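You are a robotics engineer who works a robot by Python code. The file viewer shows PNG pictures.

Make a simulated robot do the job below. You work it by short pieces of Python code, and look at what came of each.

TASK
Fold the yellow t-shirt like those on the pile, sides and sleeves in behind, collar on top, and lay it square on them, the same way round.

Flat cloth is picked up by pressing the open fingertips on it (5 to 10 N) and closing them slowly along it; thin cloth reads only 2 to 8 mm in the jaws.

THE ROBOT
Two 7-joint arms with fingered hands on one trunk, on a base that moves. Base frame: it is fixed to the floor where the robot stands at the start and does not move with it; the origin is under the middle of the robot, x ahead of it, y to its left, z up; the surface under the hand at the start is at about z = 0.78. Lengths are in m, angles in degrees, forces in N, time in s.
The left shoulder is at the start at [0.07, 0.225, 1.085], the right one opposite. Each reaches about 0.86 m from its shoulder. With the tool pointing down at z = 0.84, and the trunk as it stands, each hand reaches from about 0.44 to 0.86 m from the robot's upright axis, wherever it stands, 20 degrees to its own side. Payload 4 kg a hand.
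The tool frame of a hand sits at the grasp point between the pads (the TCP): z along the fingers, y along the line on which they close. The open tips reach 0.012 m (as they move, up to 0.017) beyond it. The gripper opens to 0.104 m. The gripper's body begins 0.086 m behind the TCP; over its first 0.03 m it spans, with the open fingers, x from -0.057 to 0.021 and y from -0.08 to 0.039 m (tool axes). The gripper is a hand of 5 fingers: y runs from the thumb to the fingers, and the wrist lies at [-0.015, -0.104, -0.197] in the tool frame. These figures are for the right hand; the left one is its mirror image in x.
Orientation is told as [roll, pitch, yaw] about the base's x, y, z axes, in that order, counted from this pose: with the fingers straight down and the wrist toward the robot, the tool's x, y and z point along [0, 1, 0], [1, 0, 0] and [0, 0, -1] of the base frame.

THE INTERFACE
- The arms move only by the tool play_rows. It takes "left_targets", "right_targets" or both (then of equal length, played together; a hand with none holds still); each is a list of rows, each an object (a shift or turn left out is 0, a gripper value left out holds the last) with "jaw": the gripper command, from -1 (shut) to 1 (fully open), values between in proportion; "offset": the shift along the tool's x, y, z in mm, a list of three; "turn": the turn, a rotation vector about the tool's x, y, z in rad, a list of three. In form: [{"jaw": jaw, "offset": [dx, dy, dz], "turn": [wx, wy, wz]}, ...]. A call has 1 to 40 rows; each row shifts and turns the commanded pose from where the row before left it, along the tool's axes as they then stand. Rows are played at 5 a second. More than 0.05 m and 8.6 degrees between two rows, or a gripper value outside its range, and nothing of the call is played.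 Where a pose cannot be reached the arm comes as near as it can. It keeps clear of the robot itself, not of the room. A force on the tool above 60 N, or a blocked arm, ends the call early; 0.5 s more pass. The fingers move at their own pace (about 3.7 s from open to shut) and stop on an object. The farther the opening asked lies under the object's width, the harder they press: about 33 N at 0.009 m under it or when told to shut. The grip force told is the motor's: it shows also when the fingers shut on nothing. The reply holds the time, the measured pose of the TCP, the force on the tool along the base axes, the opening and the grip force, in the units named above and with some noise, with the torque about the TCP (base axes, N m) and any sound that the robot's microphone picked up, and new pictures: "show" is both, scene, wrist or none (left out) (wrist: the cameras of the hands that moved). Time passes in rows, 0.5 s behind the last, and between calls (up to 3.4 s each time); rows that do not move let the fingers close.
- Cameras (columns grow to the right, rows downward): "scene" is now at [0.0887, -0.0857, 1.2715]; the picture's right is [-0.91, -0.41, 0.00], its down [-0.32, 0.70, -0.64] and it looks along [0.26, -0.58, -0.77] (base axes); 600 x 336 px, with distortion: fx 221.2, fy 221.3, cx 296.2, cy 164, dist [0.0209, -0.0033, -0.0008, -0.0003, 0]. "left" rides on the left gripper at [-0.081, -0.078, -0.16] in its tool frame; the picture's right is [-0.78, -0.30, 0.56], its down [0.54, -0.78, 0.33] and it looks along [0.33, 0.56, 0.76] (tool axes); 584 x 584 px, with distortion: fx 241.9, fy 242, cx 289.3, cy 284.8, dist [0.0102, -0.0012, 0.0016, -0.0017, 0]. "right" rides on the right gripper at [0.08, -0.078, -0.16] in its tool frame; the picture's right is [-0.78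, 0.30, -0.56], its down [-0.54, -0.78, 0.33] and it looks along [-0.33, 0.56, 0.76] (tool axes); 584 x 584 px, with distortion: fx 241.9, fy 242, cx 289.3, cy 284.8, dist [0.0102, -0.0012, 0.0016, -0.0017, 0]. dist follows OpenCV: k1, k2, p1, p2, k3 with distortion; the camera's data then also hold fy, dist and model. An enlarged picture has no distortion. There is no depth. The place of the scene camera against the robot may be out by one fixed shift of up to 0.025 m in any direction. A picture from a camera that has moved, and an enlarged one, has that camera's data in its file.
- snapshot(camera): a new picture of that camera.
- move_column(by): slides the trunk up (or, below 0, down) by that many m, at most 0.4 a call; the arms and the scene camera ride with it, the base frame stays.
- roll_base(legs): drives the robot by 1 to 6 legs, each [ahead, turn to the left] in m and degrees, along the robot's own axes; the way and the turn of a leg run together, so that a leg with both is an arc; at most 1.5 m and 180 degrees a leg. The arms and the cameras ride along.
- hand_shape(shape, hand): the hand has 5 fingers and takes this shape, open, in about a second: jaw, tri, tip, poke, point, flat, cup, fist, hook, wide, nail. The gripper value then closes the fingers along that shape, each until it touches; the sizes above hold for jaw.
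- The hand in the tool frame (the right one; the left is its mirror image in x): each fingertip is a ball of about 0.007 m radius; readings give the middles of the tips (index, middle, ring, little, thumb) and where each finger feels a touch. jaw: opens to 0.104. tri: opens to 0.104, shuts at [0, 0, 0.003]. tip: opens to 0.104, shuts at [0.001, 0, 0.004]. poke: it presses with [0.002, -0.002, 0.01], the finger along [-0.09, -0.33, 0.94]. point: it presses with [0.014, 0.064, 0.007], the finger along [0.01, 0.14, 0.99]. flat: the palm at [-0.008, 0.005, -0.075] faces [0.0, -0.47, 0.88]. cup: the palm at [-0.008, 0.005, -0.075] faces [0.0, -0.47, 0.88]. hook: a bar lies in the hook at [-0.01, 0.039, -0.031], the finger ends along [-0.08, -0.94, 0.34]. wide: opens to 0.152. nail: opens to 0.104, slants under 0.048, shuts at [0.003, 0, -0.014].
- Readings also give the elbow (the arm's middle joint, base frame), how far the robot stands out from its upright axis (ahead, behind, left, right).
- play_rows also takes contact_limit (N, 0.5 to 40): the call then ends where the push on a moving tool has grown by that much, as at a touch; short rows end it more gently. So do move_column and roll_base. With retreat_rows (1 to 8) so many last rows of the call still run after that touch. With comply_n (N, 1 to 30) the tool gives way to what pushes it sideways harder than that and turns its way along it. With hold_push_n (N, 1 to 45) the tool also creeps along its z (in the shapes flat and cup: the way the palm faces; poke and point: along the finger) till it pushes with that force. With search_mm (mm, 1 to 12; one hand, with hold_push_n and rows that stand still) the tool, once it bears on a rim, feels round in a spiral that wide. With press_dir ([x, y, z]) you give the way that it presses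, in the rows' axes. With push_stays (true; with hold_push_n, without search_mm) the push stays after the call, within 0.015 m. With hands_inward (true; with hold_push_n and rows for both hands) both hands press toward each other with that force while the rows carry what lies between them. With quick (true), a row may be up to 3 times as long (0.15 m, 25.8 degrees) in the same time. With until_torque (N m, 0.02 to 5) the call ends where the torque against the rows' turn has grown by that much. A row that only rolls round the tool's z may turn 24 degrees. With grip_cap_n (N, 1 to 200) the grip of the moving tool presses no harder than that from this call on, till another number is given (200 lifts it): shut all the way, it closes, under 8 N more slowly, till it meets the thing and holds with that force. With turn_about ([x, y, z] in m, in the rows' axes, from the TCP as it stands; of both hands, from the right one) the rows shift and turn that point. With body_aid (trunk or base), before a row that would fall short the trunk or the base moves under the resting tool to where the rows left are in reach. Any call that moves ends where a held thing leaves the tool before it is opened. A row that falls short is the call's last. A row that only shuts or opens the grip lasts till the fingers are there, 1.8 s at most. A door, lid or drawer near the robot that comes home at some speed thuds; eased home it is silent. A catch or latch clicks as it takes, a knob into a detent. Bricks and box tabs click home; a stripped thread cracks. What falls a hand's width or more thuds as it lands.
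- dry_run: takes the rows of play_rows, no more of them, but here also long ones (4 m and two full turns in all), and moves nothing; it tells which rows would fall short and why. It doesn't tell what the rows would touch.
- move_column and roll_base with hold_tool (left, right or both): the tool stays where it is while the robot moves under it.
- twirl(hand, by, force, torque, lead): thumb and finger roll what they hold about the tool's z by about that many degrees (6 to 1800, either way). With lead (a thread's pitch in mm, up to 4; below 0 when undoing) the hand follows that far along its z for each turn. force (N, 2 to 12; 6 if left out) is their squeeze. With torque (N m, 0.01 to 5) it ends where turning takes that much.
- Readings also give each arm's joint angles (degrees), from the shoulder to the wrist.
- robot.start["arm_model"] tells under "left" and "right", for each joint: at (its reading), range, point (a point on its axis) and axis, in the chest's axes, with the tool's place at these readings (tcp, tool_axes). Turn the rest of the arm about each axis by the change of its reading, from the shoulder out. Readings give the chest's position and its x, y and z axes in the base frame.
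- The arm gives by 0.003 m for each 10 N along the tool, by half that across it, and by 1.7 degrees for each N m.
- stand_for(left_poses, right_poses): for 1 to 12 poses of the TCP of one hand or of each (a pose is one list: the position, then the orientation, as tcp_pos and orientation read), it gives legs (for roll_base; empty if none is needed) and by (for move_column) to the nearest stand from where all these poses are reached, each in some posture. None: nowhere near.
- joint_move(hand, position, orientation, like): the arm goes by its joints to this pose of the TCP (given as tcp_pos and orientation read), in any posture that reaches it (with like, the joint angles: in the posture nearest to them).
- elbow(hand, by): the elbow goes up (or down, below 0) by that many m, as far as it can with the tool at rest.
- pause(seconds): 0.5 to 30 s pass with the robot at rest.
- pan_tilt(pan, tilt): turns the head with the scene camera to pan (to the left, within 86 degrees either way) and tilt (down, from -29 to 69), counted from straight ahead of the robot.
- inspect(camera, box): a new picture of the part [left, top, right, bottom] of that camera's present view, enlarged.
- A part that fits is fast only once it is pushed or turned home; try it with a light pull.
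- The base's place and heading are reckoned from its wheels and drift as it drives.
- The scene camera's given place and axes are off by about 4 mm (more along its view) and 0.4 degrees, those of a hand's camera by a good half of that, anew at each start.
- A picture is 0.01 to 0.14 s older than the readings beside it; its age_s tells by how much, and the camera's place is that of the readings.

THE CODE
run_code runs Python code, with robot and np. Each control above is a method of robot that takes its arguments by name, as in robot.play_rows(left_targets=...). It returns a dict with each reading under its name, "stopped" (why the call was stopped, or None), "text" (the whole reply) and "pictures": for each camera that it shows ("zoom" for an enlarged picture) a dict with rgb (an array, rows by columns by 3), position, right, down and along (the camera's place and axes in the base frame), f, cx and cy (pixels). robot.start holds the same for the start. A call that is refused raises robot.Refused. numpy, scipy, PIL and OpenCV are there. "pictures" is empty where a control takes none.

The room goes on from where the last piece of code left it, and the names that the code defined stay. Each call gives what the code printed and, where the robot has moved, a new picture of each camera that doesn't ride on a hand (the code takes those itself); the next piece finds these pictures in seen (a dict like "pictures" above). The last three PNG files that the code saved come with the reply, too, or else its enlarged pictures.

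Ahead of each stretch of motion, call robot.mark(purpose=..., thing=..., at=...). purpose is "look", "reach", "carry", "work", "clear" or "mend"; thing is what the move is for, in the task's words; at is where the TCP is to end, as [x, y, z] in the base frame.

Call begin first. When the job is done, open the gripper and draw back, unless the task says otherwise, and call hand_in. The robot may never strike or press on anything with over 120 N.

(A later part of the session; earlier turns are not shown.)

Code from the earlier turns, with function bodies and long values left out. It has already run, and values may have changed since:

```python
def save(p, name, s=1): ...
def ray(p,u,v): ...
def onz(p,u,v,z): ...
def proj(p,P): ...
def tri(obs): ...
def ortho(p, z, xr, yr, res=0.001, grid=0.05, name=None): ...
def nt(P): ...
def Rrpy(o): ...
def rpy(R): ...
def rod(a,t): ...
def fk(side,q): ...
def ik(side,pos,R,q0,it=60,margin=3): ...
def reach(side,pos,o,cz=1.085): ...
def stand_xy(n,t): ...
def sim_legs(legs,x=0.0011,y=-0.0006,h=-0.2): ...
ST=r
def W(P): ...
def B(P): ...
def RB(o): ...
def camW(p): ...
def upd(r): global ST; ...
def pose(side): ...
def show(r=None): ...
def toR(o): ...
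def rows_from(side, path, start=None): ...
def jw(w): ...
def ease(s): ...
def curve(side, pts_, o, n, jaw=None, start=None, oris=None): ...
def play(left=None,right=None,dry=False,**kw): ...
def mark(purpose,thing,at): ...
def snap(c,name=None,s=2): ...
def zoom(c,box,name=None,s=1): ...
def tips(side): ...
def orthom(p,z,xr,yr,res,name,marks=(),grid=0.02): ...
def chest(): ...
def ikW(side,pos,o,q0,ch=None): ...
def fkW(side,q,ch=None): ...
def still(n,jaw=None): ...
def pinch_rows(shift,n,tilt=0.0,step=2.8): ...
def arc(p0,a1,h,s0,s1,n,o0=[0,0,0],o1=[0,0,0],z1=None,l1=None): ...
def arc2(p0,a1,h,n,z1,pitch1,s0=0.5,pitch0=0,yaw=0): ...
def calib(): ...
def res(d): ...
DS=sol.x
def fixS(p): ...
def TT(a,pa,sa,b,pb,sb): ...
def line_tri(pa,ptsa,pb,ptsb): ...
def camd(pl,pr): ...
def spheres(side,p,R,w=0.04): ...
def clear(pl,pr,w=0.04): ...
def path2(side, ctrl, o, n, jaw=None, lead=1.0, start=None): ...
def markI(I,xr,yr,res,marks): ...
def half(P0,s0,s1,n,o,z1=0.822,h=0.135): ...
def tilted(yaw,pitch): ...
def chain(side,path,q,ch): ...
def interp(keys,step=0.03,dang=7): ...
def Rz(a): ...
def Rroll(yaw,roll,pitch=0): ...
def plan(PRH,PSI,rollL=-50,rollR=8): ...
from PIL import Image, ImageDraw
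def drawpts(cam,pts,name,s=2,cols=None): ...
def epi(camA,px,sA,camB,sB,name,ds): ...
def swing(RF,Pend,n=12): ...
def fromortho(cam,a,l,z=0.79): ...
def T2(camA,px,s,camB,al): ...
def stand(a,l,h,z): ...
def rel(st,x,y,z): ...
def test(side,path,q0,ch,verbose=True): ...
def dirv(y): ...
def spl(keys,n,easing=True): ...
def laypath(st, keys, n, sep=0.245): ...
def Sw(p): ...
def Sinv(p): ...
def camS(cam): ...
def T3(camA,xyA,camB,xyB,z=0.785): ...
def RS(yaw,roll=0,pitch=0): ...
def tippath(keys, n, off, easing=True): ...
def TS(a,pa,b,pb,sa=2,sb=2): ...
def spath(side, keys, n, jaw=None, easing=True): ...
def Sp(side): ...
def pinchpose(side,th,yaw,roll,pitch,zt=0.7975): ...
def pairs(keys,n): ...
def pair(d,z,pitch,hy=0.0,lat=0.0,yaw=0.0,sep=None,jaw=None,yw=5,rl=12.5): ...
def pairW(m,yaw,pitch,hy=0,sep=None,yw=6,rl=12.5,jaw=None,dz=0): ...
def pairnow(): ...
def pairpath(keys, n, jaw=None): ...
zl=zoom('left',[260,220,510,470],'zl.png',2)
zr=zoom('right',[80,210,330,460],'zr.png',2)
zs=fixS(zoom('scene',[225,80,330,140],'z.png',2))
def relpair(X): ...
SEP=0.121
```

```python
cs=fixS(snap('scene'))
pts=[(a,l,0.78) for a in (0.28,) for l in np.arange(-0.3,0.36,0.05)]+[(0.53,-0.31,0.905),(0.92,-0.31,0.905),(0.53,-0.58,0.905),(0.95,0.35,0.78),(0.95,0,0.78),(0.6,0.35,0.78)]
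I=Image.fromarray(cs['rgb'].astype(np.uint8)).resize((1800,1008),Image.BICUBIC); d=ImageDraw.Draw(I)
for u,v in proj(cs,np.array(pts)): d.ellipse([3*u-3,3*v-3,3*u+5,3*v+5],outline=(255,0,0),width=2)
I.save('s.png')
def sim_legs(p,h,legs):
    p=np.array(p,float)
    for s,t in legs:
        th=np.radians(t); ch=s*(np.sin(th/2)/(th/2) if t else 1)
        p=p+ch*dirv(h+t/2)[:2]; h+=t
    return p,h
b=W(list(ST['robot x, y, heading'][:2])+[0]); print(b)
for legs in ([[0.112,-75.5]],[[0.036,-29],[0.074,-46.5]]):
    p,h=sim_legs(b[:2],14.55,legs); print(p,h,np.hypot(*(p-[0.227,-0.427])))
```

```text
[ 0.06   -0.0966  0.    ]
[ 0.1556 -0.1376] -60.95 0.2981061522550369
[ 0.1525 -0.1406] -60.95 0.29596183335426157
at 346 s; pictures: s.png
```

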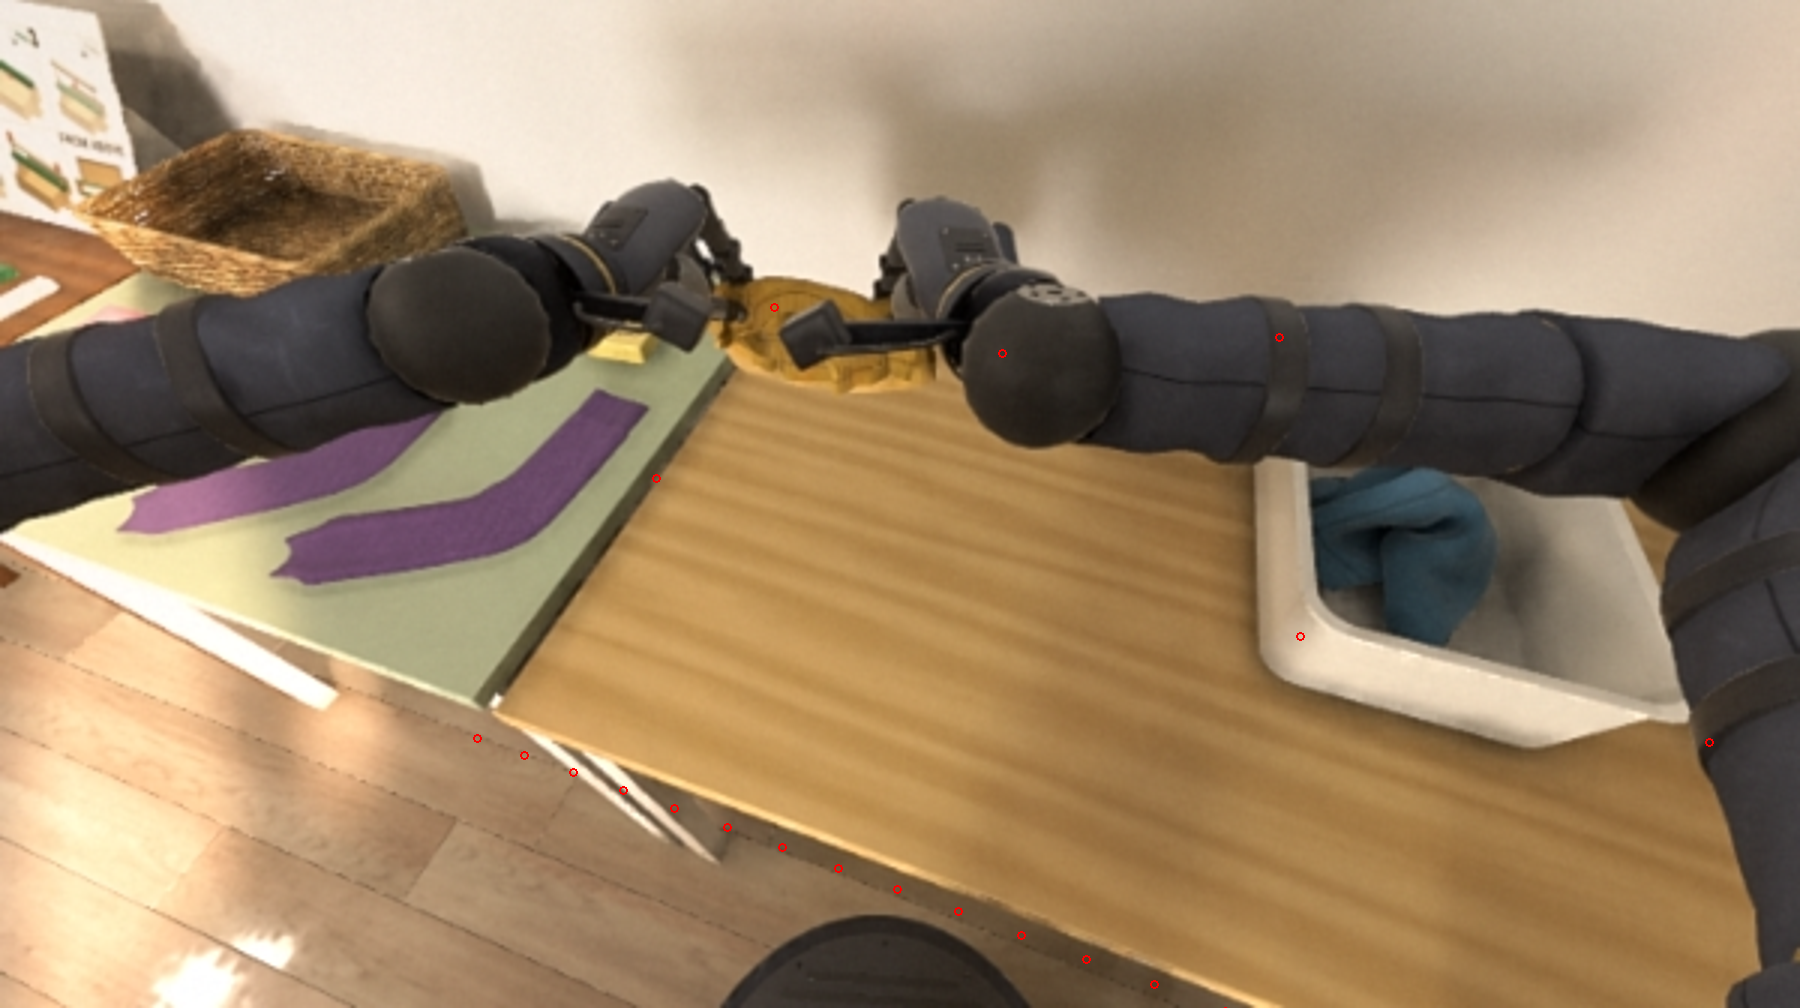

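```python
p,h=sim_legs(b[:2],14.55,[[0.036,-29],[0.074,-46.5]])
mark('carry','yellow t-shirt',pose('left')[0])
r=upd(robot.move_column(by=-0.08,hold_tool='both')); show(r); print(np.round(pairnow(),3),chest()[0])
assert r['stopped'] is None
c0,Rc0=chest(); endL=np.r_[p,c0[2]]+Rz(h)@(Rc0.T@(pose('left')[0]-c0))
mark('carry','yellow t-shirt',endL)
r=upd(robot.roll_base(legs=[[0.036,-29],[0.074,-46.5]])); show(r); print(np.round(pairnow(),3),chest())
for s in ('left','right'): print(ST[s+'_fingertips'])
cl=snap('left','l.png',2); cr=snap('right','r.png',2); cs=fixS(snap('scene','s.png',3))
```

```text
t 347.8 stopped None
left pos [0.5857 0.174  1.0857] rpy [-12.4 -33.    7.8] F [-0.1 -0.4 -1.6] w 0.0 gf 14.3 q [88.3, 55.6, -75.5, 124.4, 36.8, -59.7, 74.8] elb [0.198 0.441 1.125]
right pos [0.6047 0.0539 1.0862] rpy [ 12.5 -33.2  19.7] F [ 0.3  0.9 -2.1] w 0.0 gf 13.6 q [93.4, 30.0, -81.8, 119.5, 28.6, -77.8, 89.0] elb [ 0.503 -0.367  1.147]
stops so far: 1
[  0.595   0.114   1.086   8.981 -33.1     4.769   0.122   5.95   12.45 ] [ 0.0562 -0.0978  1.1261]
t 352.7 stopped None
left pos [ 0.5484 -0.584   1.0847] rpy [-12.6 -33.  -67.8] F [-0.7  1.9 -1.1] w 0.0 gf 14.2 q [87.9, 55.8, -75.4, 124.3, 36.9, -58.9, 74.4] elb [ 0.707 -0.14   1.124]
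right pos [ 0.4373 -0.6328  1.0856] rpy [ 12.6 -33.2 -55.3] F [ 0.8  0.  -1.3] w 0.0 gf 13.7 q [93.1, 30.1, -81.6, 119.6, 28.5, -77.8, 88.9] elb [ 0.004 -0.643  1.145]
stops so far: 1
[  0.493  -0.608   1.085 -66.306 -33.1     4.756   0.121   6.25   12.6  ] (array([ 0.15  , -0.142 ,  1.1262]), array([[ 0.4917,  0.8708,  0.0004],
       [-0.8708,  0.4917,  0.0001],
       [-0.0002, -0.0004,  1.    ]]))
[[-0.0058, 0.005, 0.005], [0.0105, 0.0021, 0.0049], [0.0268, -0.0006, 0.0006], [0.0428, 0.0017, -0.0116], [-0.0037, -0.0155, 0.004]]
[[0.0109, 0.0024, 0.0044], [-0.0116, 0.0058, 0.0059], [-0.0272, -0.0003, -0.0001], [-0.0419, 0.0014, -0.0119], [-0.0033, -0.0137, 0.0028]]
at 353 s; pictures: scene, l.png, r.png, s.png
```

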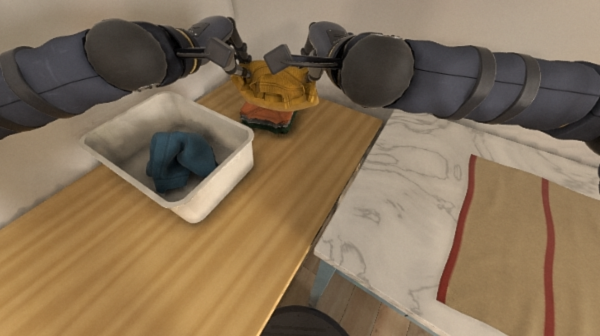

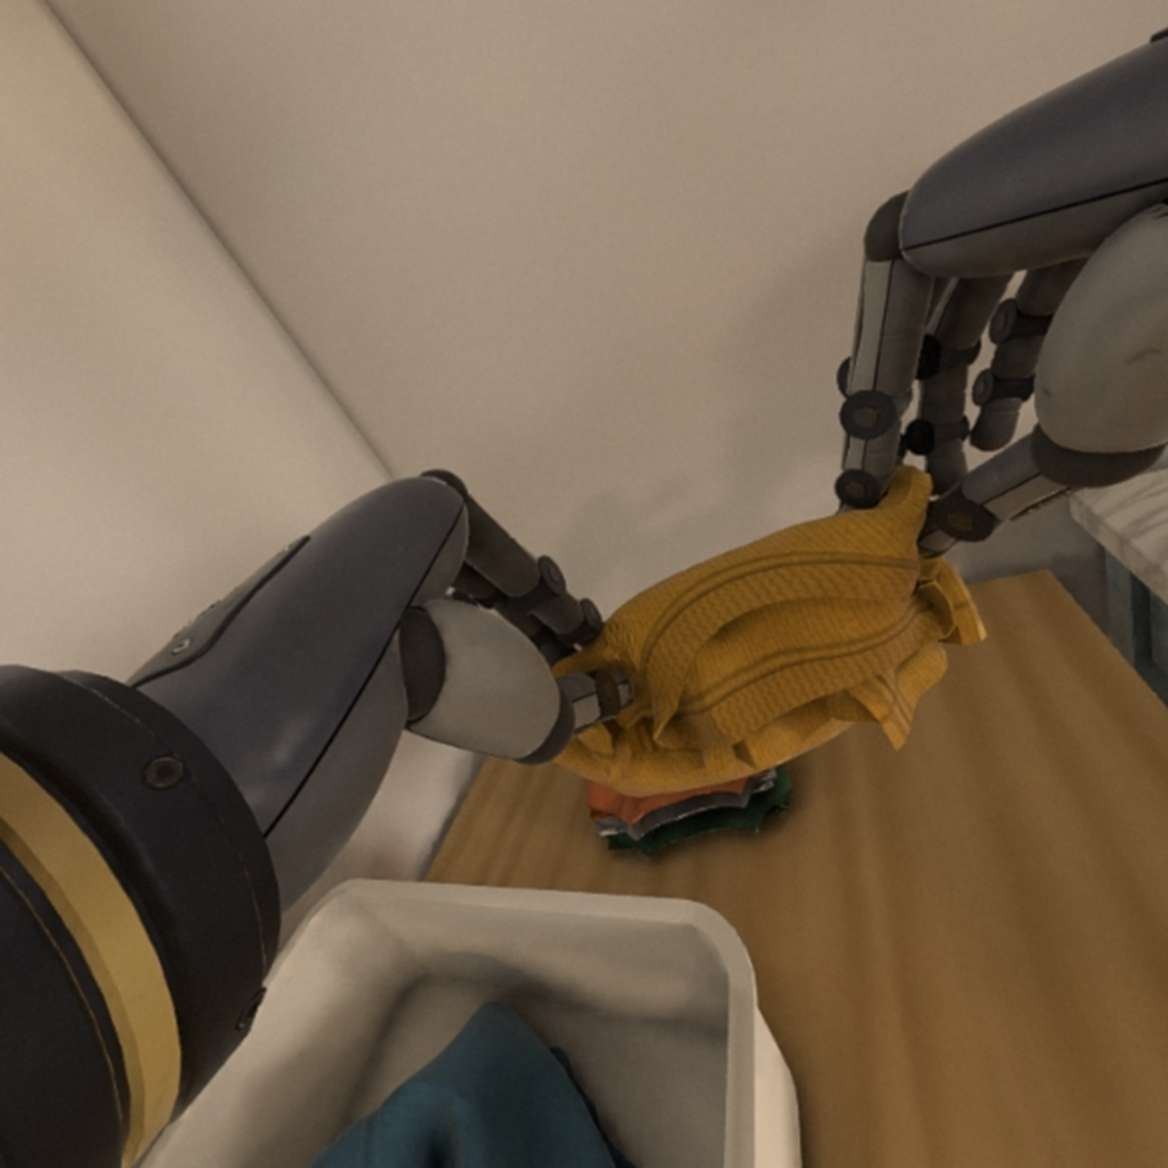

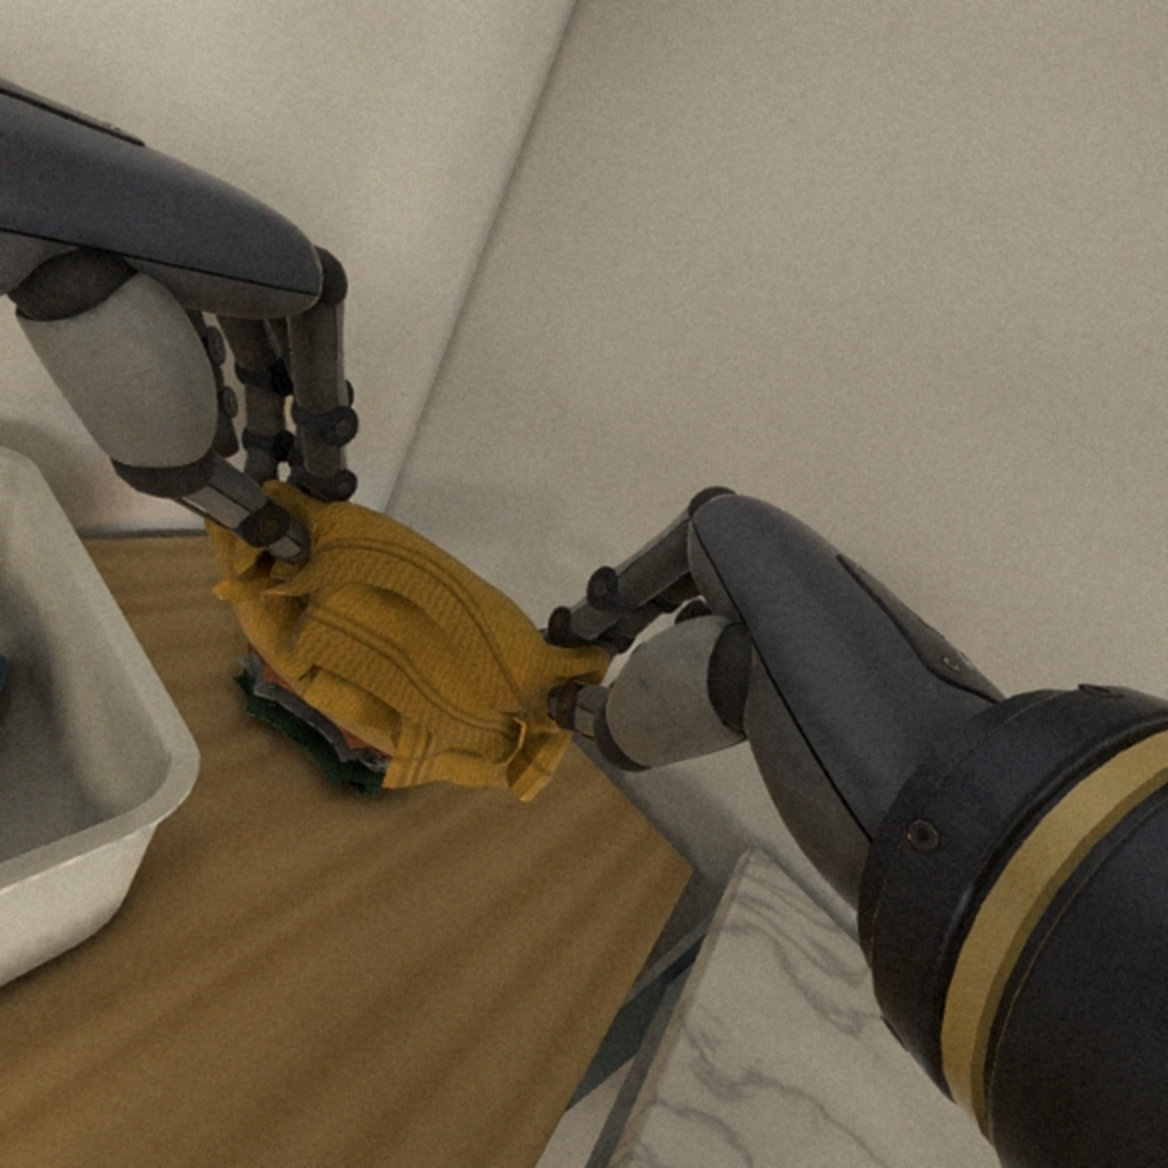

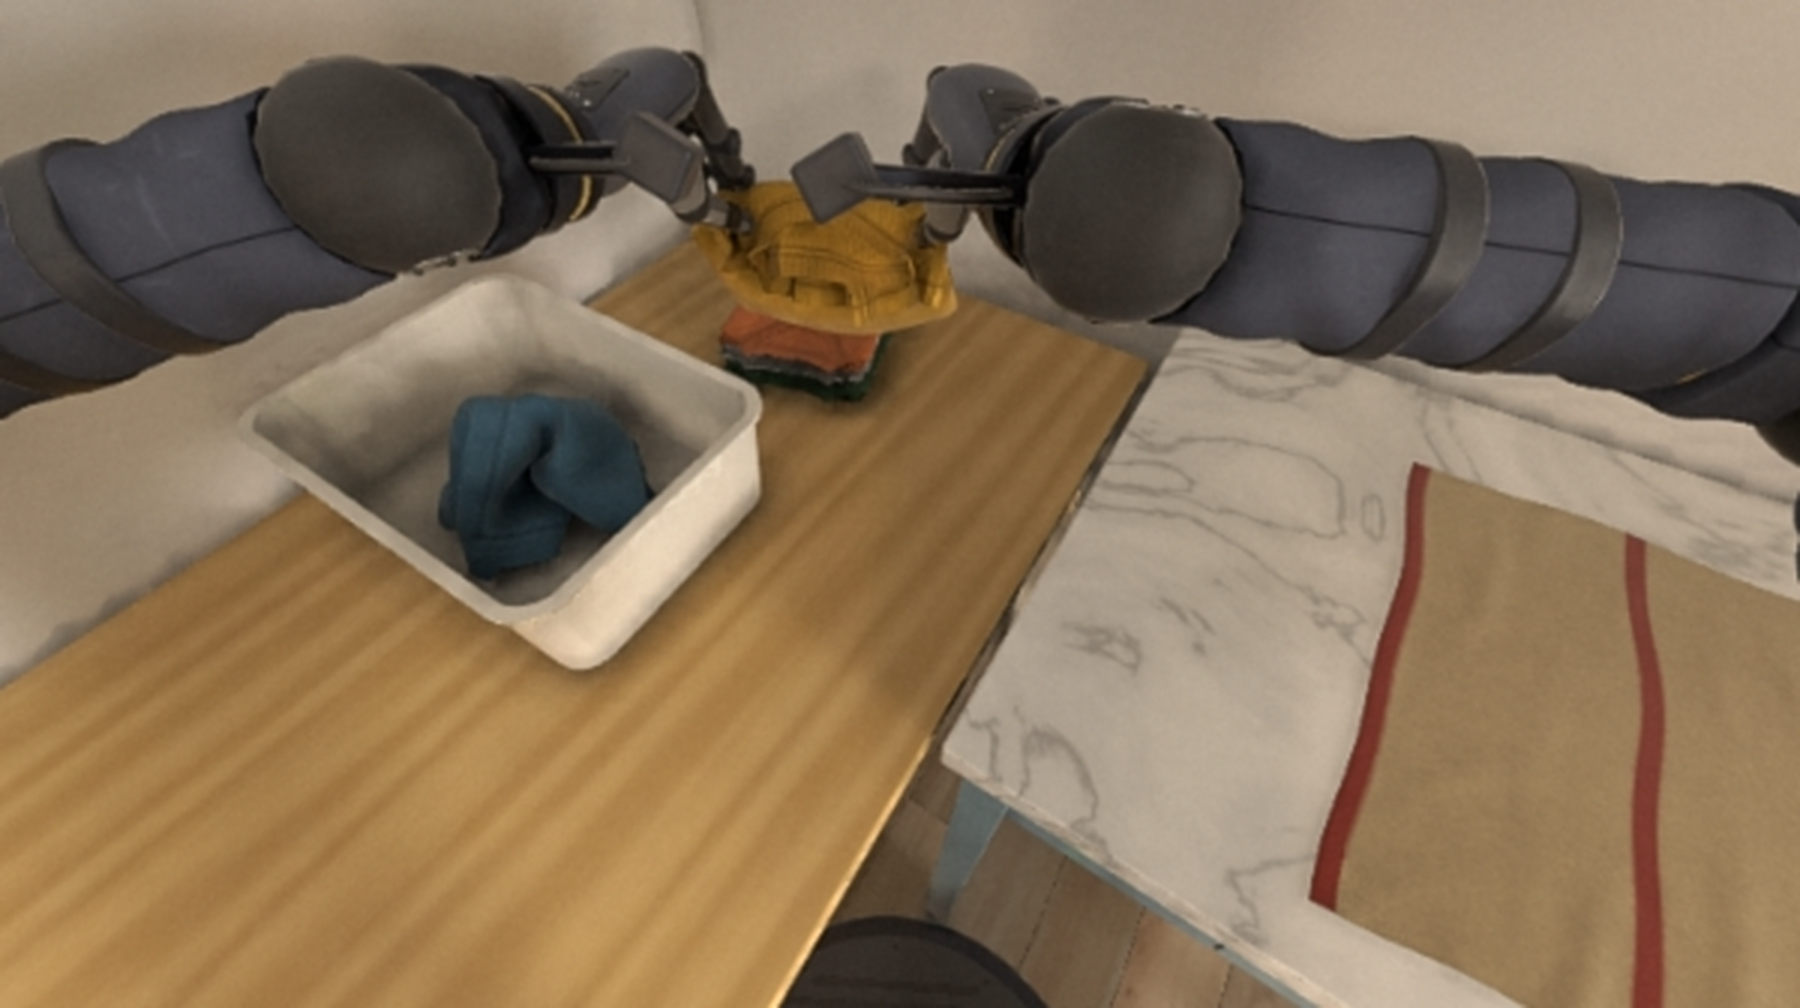

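```python
show()
zl=zoom('left',[260,220,510,470],'zl.png',2); zr=zoom('right',[80,210,330,460],'zr.png',2)
zs=fixS(zoom('scene',[210,55,350,140],'z.png',2))
```

```text
t 352.7 stopped None
left pos [ 0.5484 -0.584   1.0847] rpy [-12.6 -33.  -67.8] F [-0.7  1.9 -1.1] w 0.0 gf 14.2 q [87.9, 55.8, -75.4, 124.3, 36.9, -58.9, 74.4] elb [ 0.707 -0.14   1.124]
right pos [ 0.4373 -0.6328  1.0856] rpy [ 12.6 -33.2 -55.3] F [ 0.8  0.  -1.3] w 0.0 gf 13.7 q [93.1, 30.1, -81.6, 119.6, 28.5, -77.8, 88.9] elb [ 0.004 -0.643  1.145]
stops so far: 1
at 353 s; pictures: zl.png, zr.png, z.png
```

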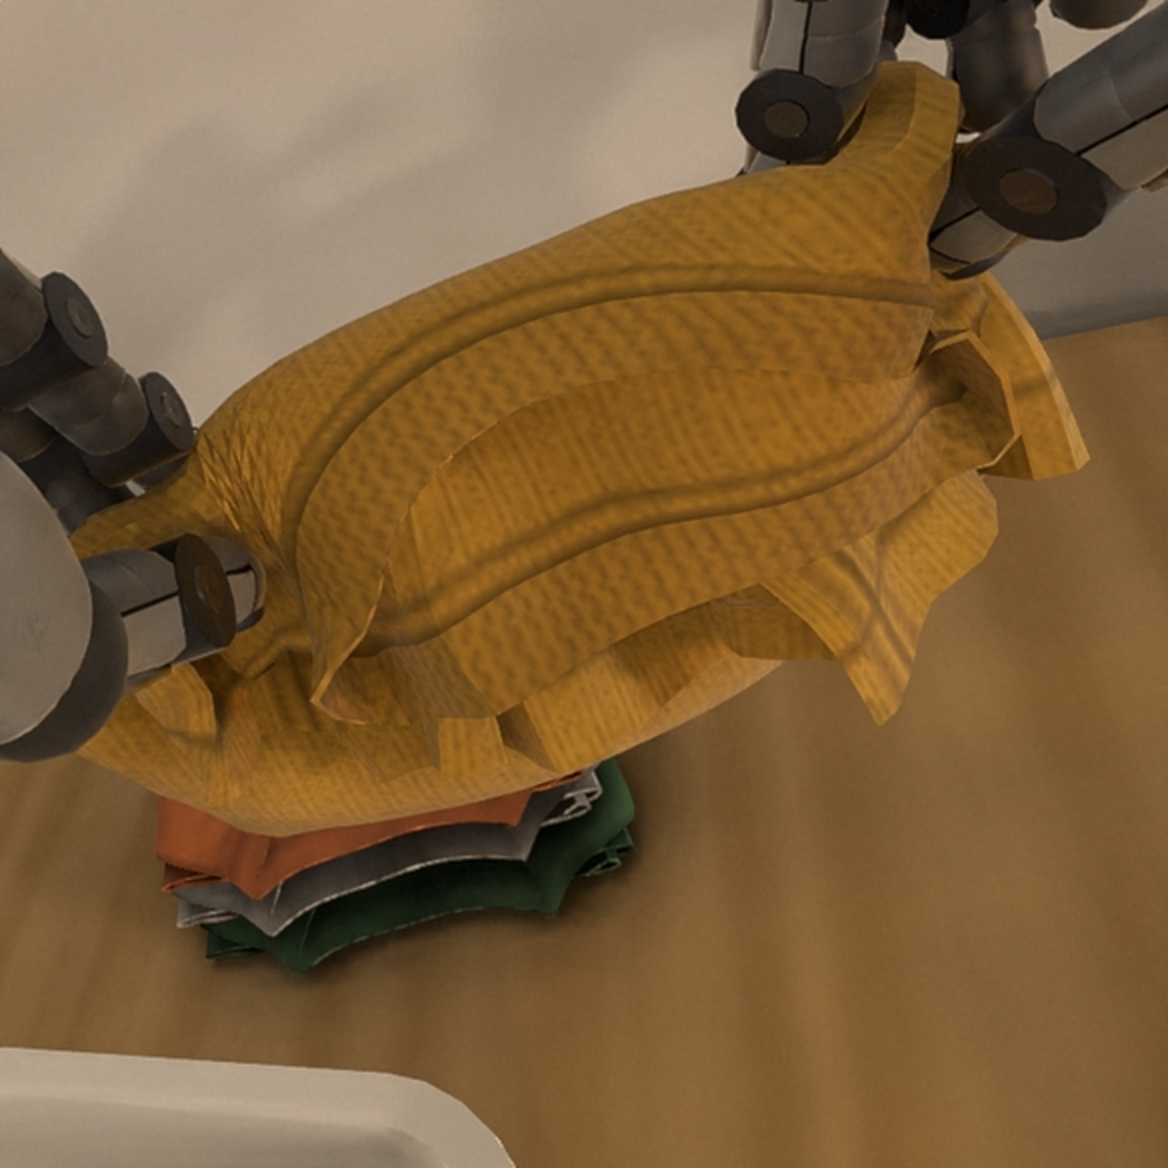

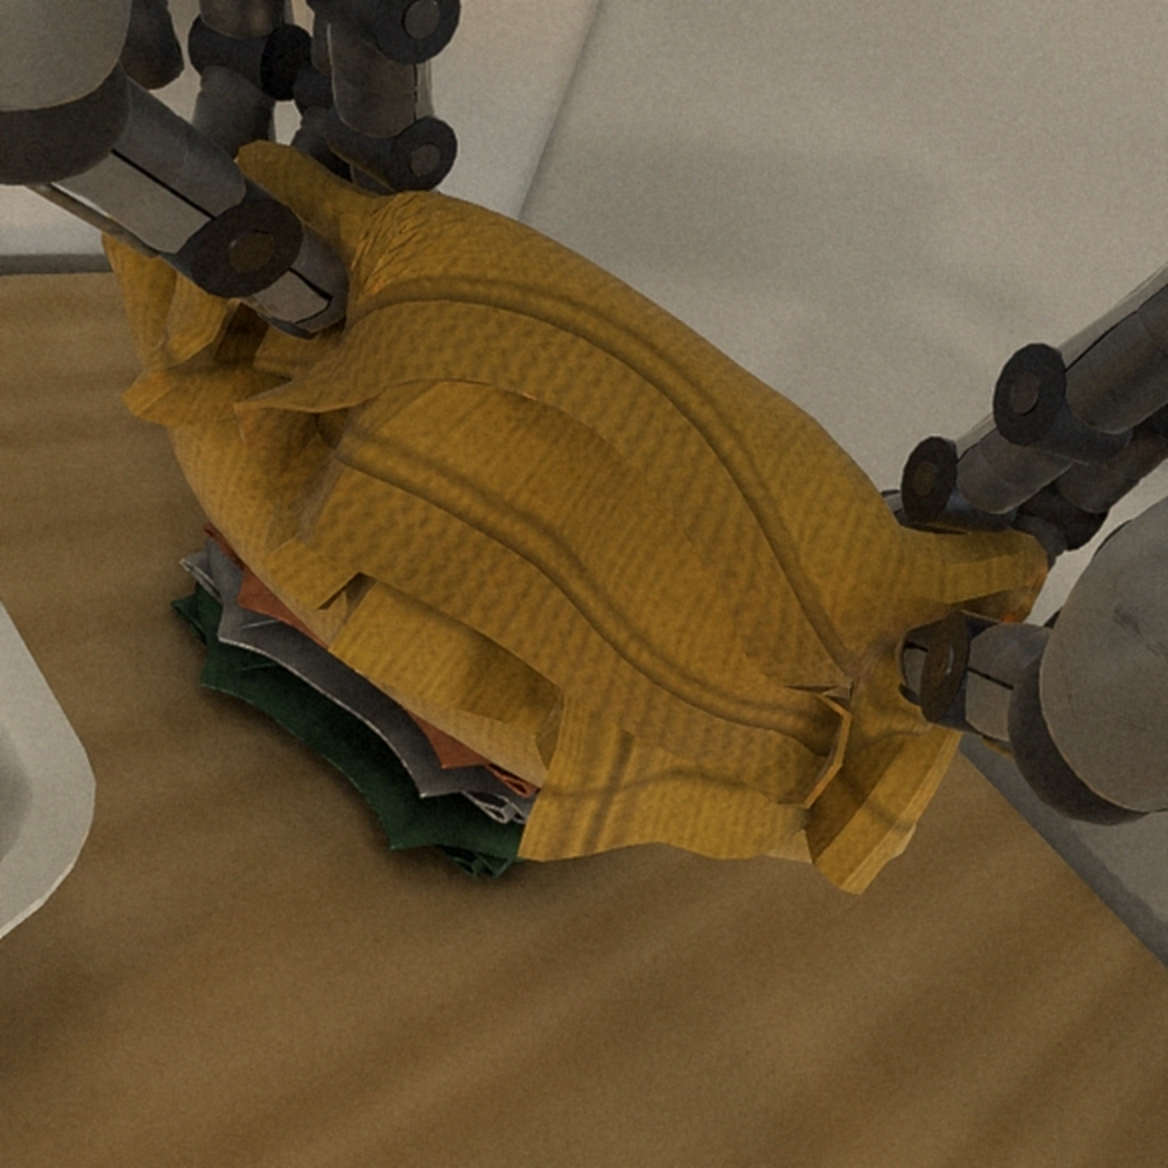

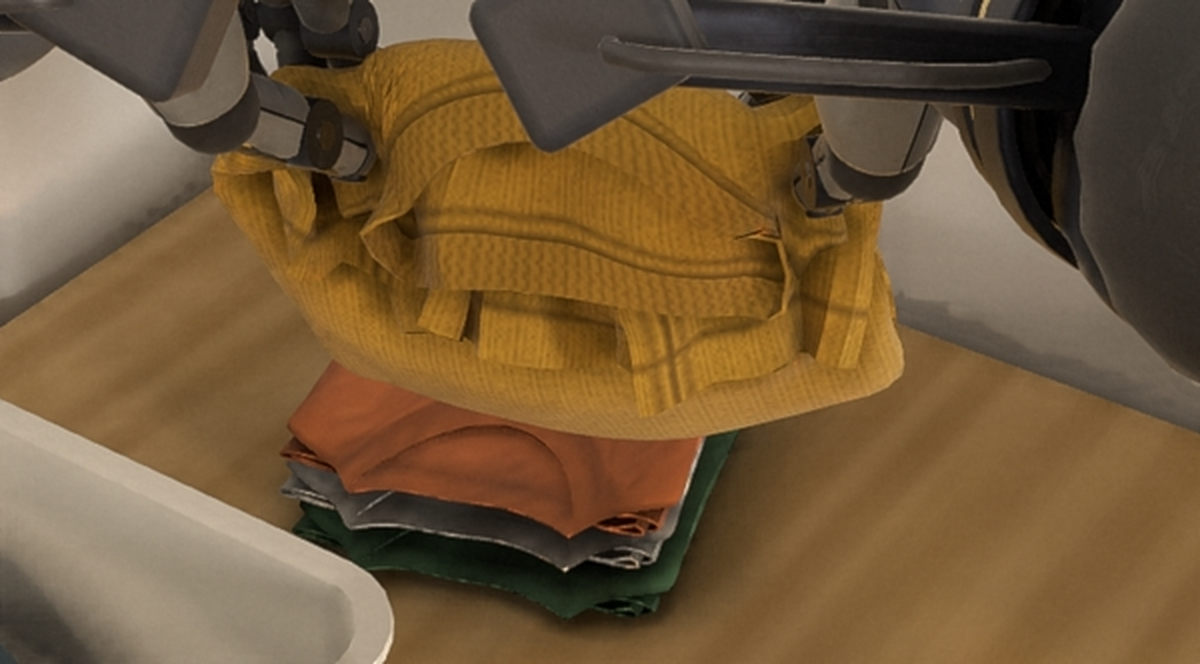

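```python
res={}
for nm,obs in [('neckL',[(zl,(252,897)),(zr,(240,607)),(zs,(348,491))]),('neckR',[(zl,(517,824)),(zr,(443,767)),(zs,(570,537))]),('greyL',[(zl,(272,936)),(zr,(218,640)),(zs,(350,528))]),('greyR',[(zl,(528,860)),(zr,(421,797)),(zs,(566,571))]),('greenL',[(zl,(303,974)),(zr,(200,686))]),('greenR',[(zl,(555,911)),(zr,(391,848)),(zs,(566,618))]),('shL',[(zl,(157,857)),(zs,(288,424))])]:
    for i in range(len(obs)):
        for j in range(i+1,len(obs)):
            X,e=TT(obs[i][0],obs[i][1],2,obs[j][0],obs[j][1],2); print(nm,i,j,np.round(X,4),e)
def onz(cam,px,z,s=2):
    d=np.array(cam['along'])+np.array(cam['right'])*((px[0]+0.5)/s-0.5-cam['cx'])/cam['f']+np.array(cam['down'])*((px[1]+0.5)/s-0.5-cam['cy'])/cam['f']
    return cam['position']+d*(z-cam['position'][2])/d[2]
for z_ in (0.83,0.84):
    print(z_,[np.round(onz(zs,p,z_),3) for p in [(348,491),(570,537),(288,424),(675,505),(330,362),(700,440)]])
for nm,a,pa,b_,pb in [('L ls',zl,(262,835),zs,(335,358)),('R rs',zr,(905,850),zs,(900,378)),('hem tip',zl,(882,724),zr,(518,858)),('hem tip ls',zl,(882,724),zs,(642,415))]:
    X,e=TT(a,pa,2,b_,pb,2); print(nm,relpair(X),e)
k=pairnow()
for fw in (0.0,0.02,0.04):
    # lowest outline seen by the head camera, if it lies fw ahead of the hands
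    out=[]
    for px in [(335,358),(480,415),(620,439),(750,425),(895,383)]:
        o=zs['position']; d=onz(zs,px,0.8)-o; t=(fw-(o-np.array(k[:3]))@dirv(k[3]))/(d@dirv(k[3])); out.append(relpair(o+d*t)[1:])
    print(fw,np.round(out,3).tolist())
```

```text
neckL 0 1 [ 0.6918 -0.6879  0.8073] 0.0013
neckL 0 2 [ 0.6973 -0.7017  0.7955] 0.0058
neckL 1 2 [ 0.6513 -0.6636  0.8491] 0.0044
neckR 0 1 [ 0.5788 -0.701   0.8309] 0.0002
neckR 0 2 [ 0.5899 -0.729   0.7974] 0.0045
neckR 1 2 [ 0.5777 -0.7097  0.8222] 0.0066
greyL 0 1 [ 0.6867 -0.6796  0.7964] 0.0004
greyL 0 2 [ 0.6928 -0.6937  0.7816] 0.006
greyL 1 2 [ 0.656  -0.6635  0.8273] 0.0053
greyR 0 1 [ 0.5816 -0.7001  0.8118] 0.0003
greyR 0 2 [ 0.5922 -0.7267  0.778 ] 0.0044
greyR 1 2 [ 0.5821 -0.7104  0.8001] 0.0065
greenL 0 1 [ 0.6782 -0.6727  0.7829] 0.0004
greenR 0 1 [ 0.5789 -0.6939  0.7907] 0.0
greenR 0 2 [ 0.5885 -0.7188  0.7572] 0.0044
greenR 1 2 [ 0.5789 -0.7034  0.7791] 0.0065
shL 0 1 [ 0.7356 -0.7088  0.813 ] 0.0063
0.83 [array([ 0.663, -0.679,  0.83 ]), array([ 0.566, -0.706,  0.83 ]), array([ 0.715, -0.699,  0.83 ]), array([ 0.54 , -0.746,  0.83 ]), array([ 0.728, -0.743,  0.83 ]), array([ 0.554, -0.788,  0.83 ])]
0.84 [array([ 0.654, -0.67 ,  0.84 ]), array([ 0.559, -0.697,  0.84 ]), array([ 0.704, -0.691,  0.84 ]), array([ 0.534, -0.736,  0.84 ]), array([ 0.718, -0.734,  0.84 ]), array([ 0.548, -0.777,  0.84 ])]
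L ls [ 0.0425  0.0869 -0.1204] 0.0054
R rs [ 0.0833 -0.1017 -0.1374] 0.003
hem tip [-0.0378 -0.0258 -0.0658] 0.0001
hem tip ls [-0.0231 -0.0327 -0.0803] 0.0041
0.0 [[0.062, -0.084], [0.02, -0.1], [-0.023, -0.104], [-0.063, -0.094], [-0.105, -0.074]]
0.02 [[0.071, -0.1], [0.026, -0.116], [-0.019, -0.121], [-0.06, -0.11], [-0.104, -0.089]]
0.04 [[0.08, -0.115], [0.033, -0.133], [-0.014, -0.137], [-0.058, -0.126], [-0.104, -0.104]]
at 353 s; pictures: none, as the robot has not moved
```

```python
for nm,obs in [('neckL',[(zl,(252,897)),(zr,(240,607)),(zs,(348,491))]),('neckR',[(zl,(517,824)),(zr,(443,767)),(zs,(570,537))]),('shL',[(zl,(157,857)),(zs,(288,424))])]:
    for z_ in (0.826,0.833):
        print(nm,z_,[np.round(onz(c_,p_,z_)[:2],4).tolist() for c_,p_ in obs])
print(np.round(zl['position'],3),np.round(zr['position'],3),np.round(zs['position'],3),DS)
# check of the head camera against the hands: thumb hinge discs
for nm,a,pa,b_,pb in [('Lthumb disc lr',zl,(208,590),zr,(250,250)),('Lthumb disc ls',zl,(208,590),zs,(322,133)),('Lthumb rs',zr,(250,250),zs,(322,133))]:
    X,e=TT(a,pa,2,b_,pb,2); print(nm,np.round(X,4),e, proj(zs,X[None])*2)
X,e=TT(zl,(882,724),2,zr,(518,858),2); print(proj(zs,X[None])*2,'seen at (642,415)')
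X,e=TT(zl,(312,703),2,zr,(235,405),2); print(proj(zs,X[None])*2,'seen at (360,232)',e)
X,e=TT(zl,(1018,437),2,zr,(808,805),2); print(proj(zs,X[None])*2,'seen at (785,310)',e)
print(zs['f'])
```

```text
neckL 0.826 [[0.6806, -0.6777], [0.6755, -0.6762], [0.6667, -0.6819]]
neckL 0.833 [[0.6761, -0.6733], [0.6698, -0.6724], [0.6603, -0.6762]]
neckR 0.826 [[0.5805, -0.7042], [0.5816, -0.7043], [0.5689, -0.7092]]
neckR 0.833 [[0.5779, -0.6993], [0.5777, -0.6999], [0.5639, -0.7031]]
shL 0.826 [[0.7293, -0.6951], [0.7186, -0.7026]]
shL 0.833 [[0.7239, -0.6904], [0.7115, -0.6965]]
[ 0.446 -0.453  1.188] [ 0.381 -0.477  1.187] [ 0.217 -0.277  1.321] [ 0.0087 -0.0123  0.0109]
Lthumb disc lr [ 0.5309 -0.5628  1.0852] 0.0008 [[280.8309 143.4464]]
Lthumb disc ls [ 0.5482 -0.5899  1.0664] 0.0039 [[313.1048 144.4348]]
Lthumb rs [ 0.4926 -0.5405  1.1106] 0.0002 [[321.2825 131.7745]]
[[595.5023 414.4134]] seen at (642,415)
[[317.2751 241.6195]] seen at (360,232) 0.0004
[[729.444  308.8183]] seen at (785,310) 0.0003
870.0
at 353 s; pictures: none, as the robot has not moved
```

```python
PY=-75.3; U=dirv(PY); LF=dirv(PY+90); Nc=np.array([0.627,-0.6875,0.0]); Fc=Nc+U*0.201; print(Fc)
def Pw(d,lat,z): return Fc-U*d+LF*lat+np.array([0,0,z])
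def Pinv(X):
    D=np.array(X)-Fc; return np.round([-D@U,D@LF,D[2]],4)
def key(d,lat,z,pitch,hy,yaw=0,sep=None,yw=6,rl=12.5): return tuple(Pw(d,lat,z))+(PY+yaw,pitch,hy,sep or SEP,yw,rl)
print(Pinv(pairnow()[:3]))
pl,pr=pairpath([key(0.17,-0.035,1.05,-36,9,4),key(0.075,-0.002,1.012,-40,12,1),key(0.042,0.002,0.988,-40,12,0)],16)
c=clear(pl,pr,0.02); print(c); assert c.min()>0.005
print(test('left',pl,ST['left_joint angles'],chest())[0][[4,8,12,15]].round()); test('right',pr,ST['right_joint angles'],chest())
r=play(pl,pr,dry=True); assert 'every row is in reach' in r['text']
mark('carry','yellow t-shirt',pl[-1][0])
r=play(pl,pr); print(Pinv(pairnow()[:3]),np.round(pairnow()[3:],3))
for s in ('left','right'): print(ST[s+'_fingertips'])
zl=zoom('left',[230,210,550,530],'zl.png',2); zr=zoom('right',[40,200,360,520],'zr.png',2)
zs=fixS(zoom('scene',[205,55,345,140],'z.png',2))
```

```text
[ 0.678  -0.8819  0.    ]
[ 0.3116 -0.1097  1.0851]
[0.022 0.022 0.022 0.022 0.022 0.022 0.022 0.022 0.022 0.023 0.024 0.024
 0.024 0.024 0.024 0.024]
left err [0.] margin [74. 38. 13. 22. 89. 58. 99.] qend [  96.   15. -134.   35.   74.    9.   63.]
[[  86.   52.  -77.  107.   37.  -46.   67.]
 [  85.   43.  -80.   84.   39.  -31.   58.]
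 [  86.   30.  -88.   55.   49.  -12.   48.]
 [  96.   15. -134.   35.   74.    9.   63.]]
right err [0.] margin [ 77.  22.  60.  26. 136.  38.  83.] qend [ 83.  -1. -87.  38.  13. -27.  83.]
every row is in reach
left fingertips at the last pose, as now bent (base frame): [[0.196, -1.386, 0.989], [0.213, -1.387, 0.985], [0.229, -1.386, 0.983], [0.248, -1.383, 0.991], [0.199, -1.371, 0.976]]
right fingertips at the last pose, as now bent (base frame): [[0.095, -1.363, 0.988], [0.076, -1.373, 0.986], [0.058, -1.37, 0.984], [0.04, -1.368, 0.991], [0.079, -1.354, 0.976]]
t 357.5 stopped None
left pos [ 0.7278 -0.8257  0.9876] rpy [-12.2 -40.  -69.5] F [-1.2 -0.2  0.1] w 0.0 gf 14.0 q [96.0, 15.2, -133.6, 35.0, 73.9, 9.0, 63.0] elb [ 0.601 -0.337  1.147]
right pos [ 0.61   -0.8565  0.9882] rpy [ 12.7 -39.8 -57.5] F [ 1.3 -0.5 -2.2] w 0.0 gf 13.9 q [82.6, -1.2, -85.5, 37.7, 13.3, -26.9, 81.9] elb [ 0.173 -0.585  1.086]
stops so far: 1
[0.0418 0.0016 0.9879] [-75.329 -39.9    11.829   0.122   6.     12.45 ]
[[-0.0058, 0.005, 0.005], [0.0105, 0.0021, 0.0049], [0.0268, -0.0006, 0.0006], [0.0428, 0.0017, -0.0116], [-0.0037, -0.0155, 0.004]]
[[0.0109, 0.0024, 0.0044], [-0.0116, 0.0058, 0.0059], [-0.0272, -0.0003, -0.0001], [-0.0419, 0.0014, -0.0119], [-0.0033, -0.0137, 0.0028]]
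at 358 s; pictures: scene, zl.png, zr.png, z.png
```

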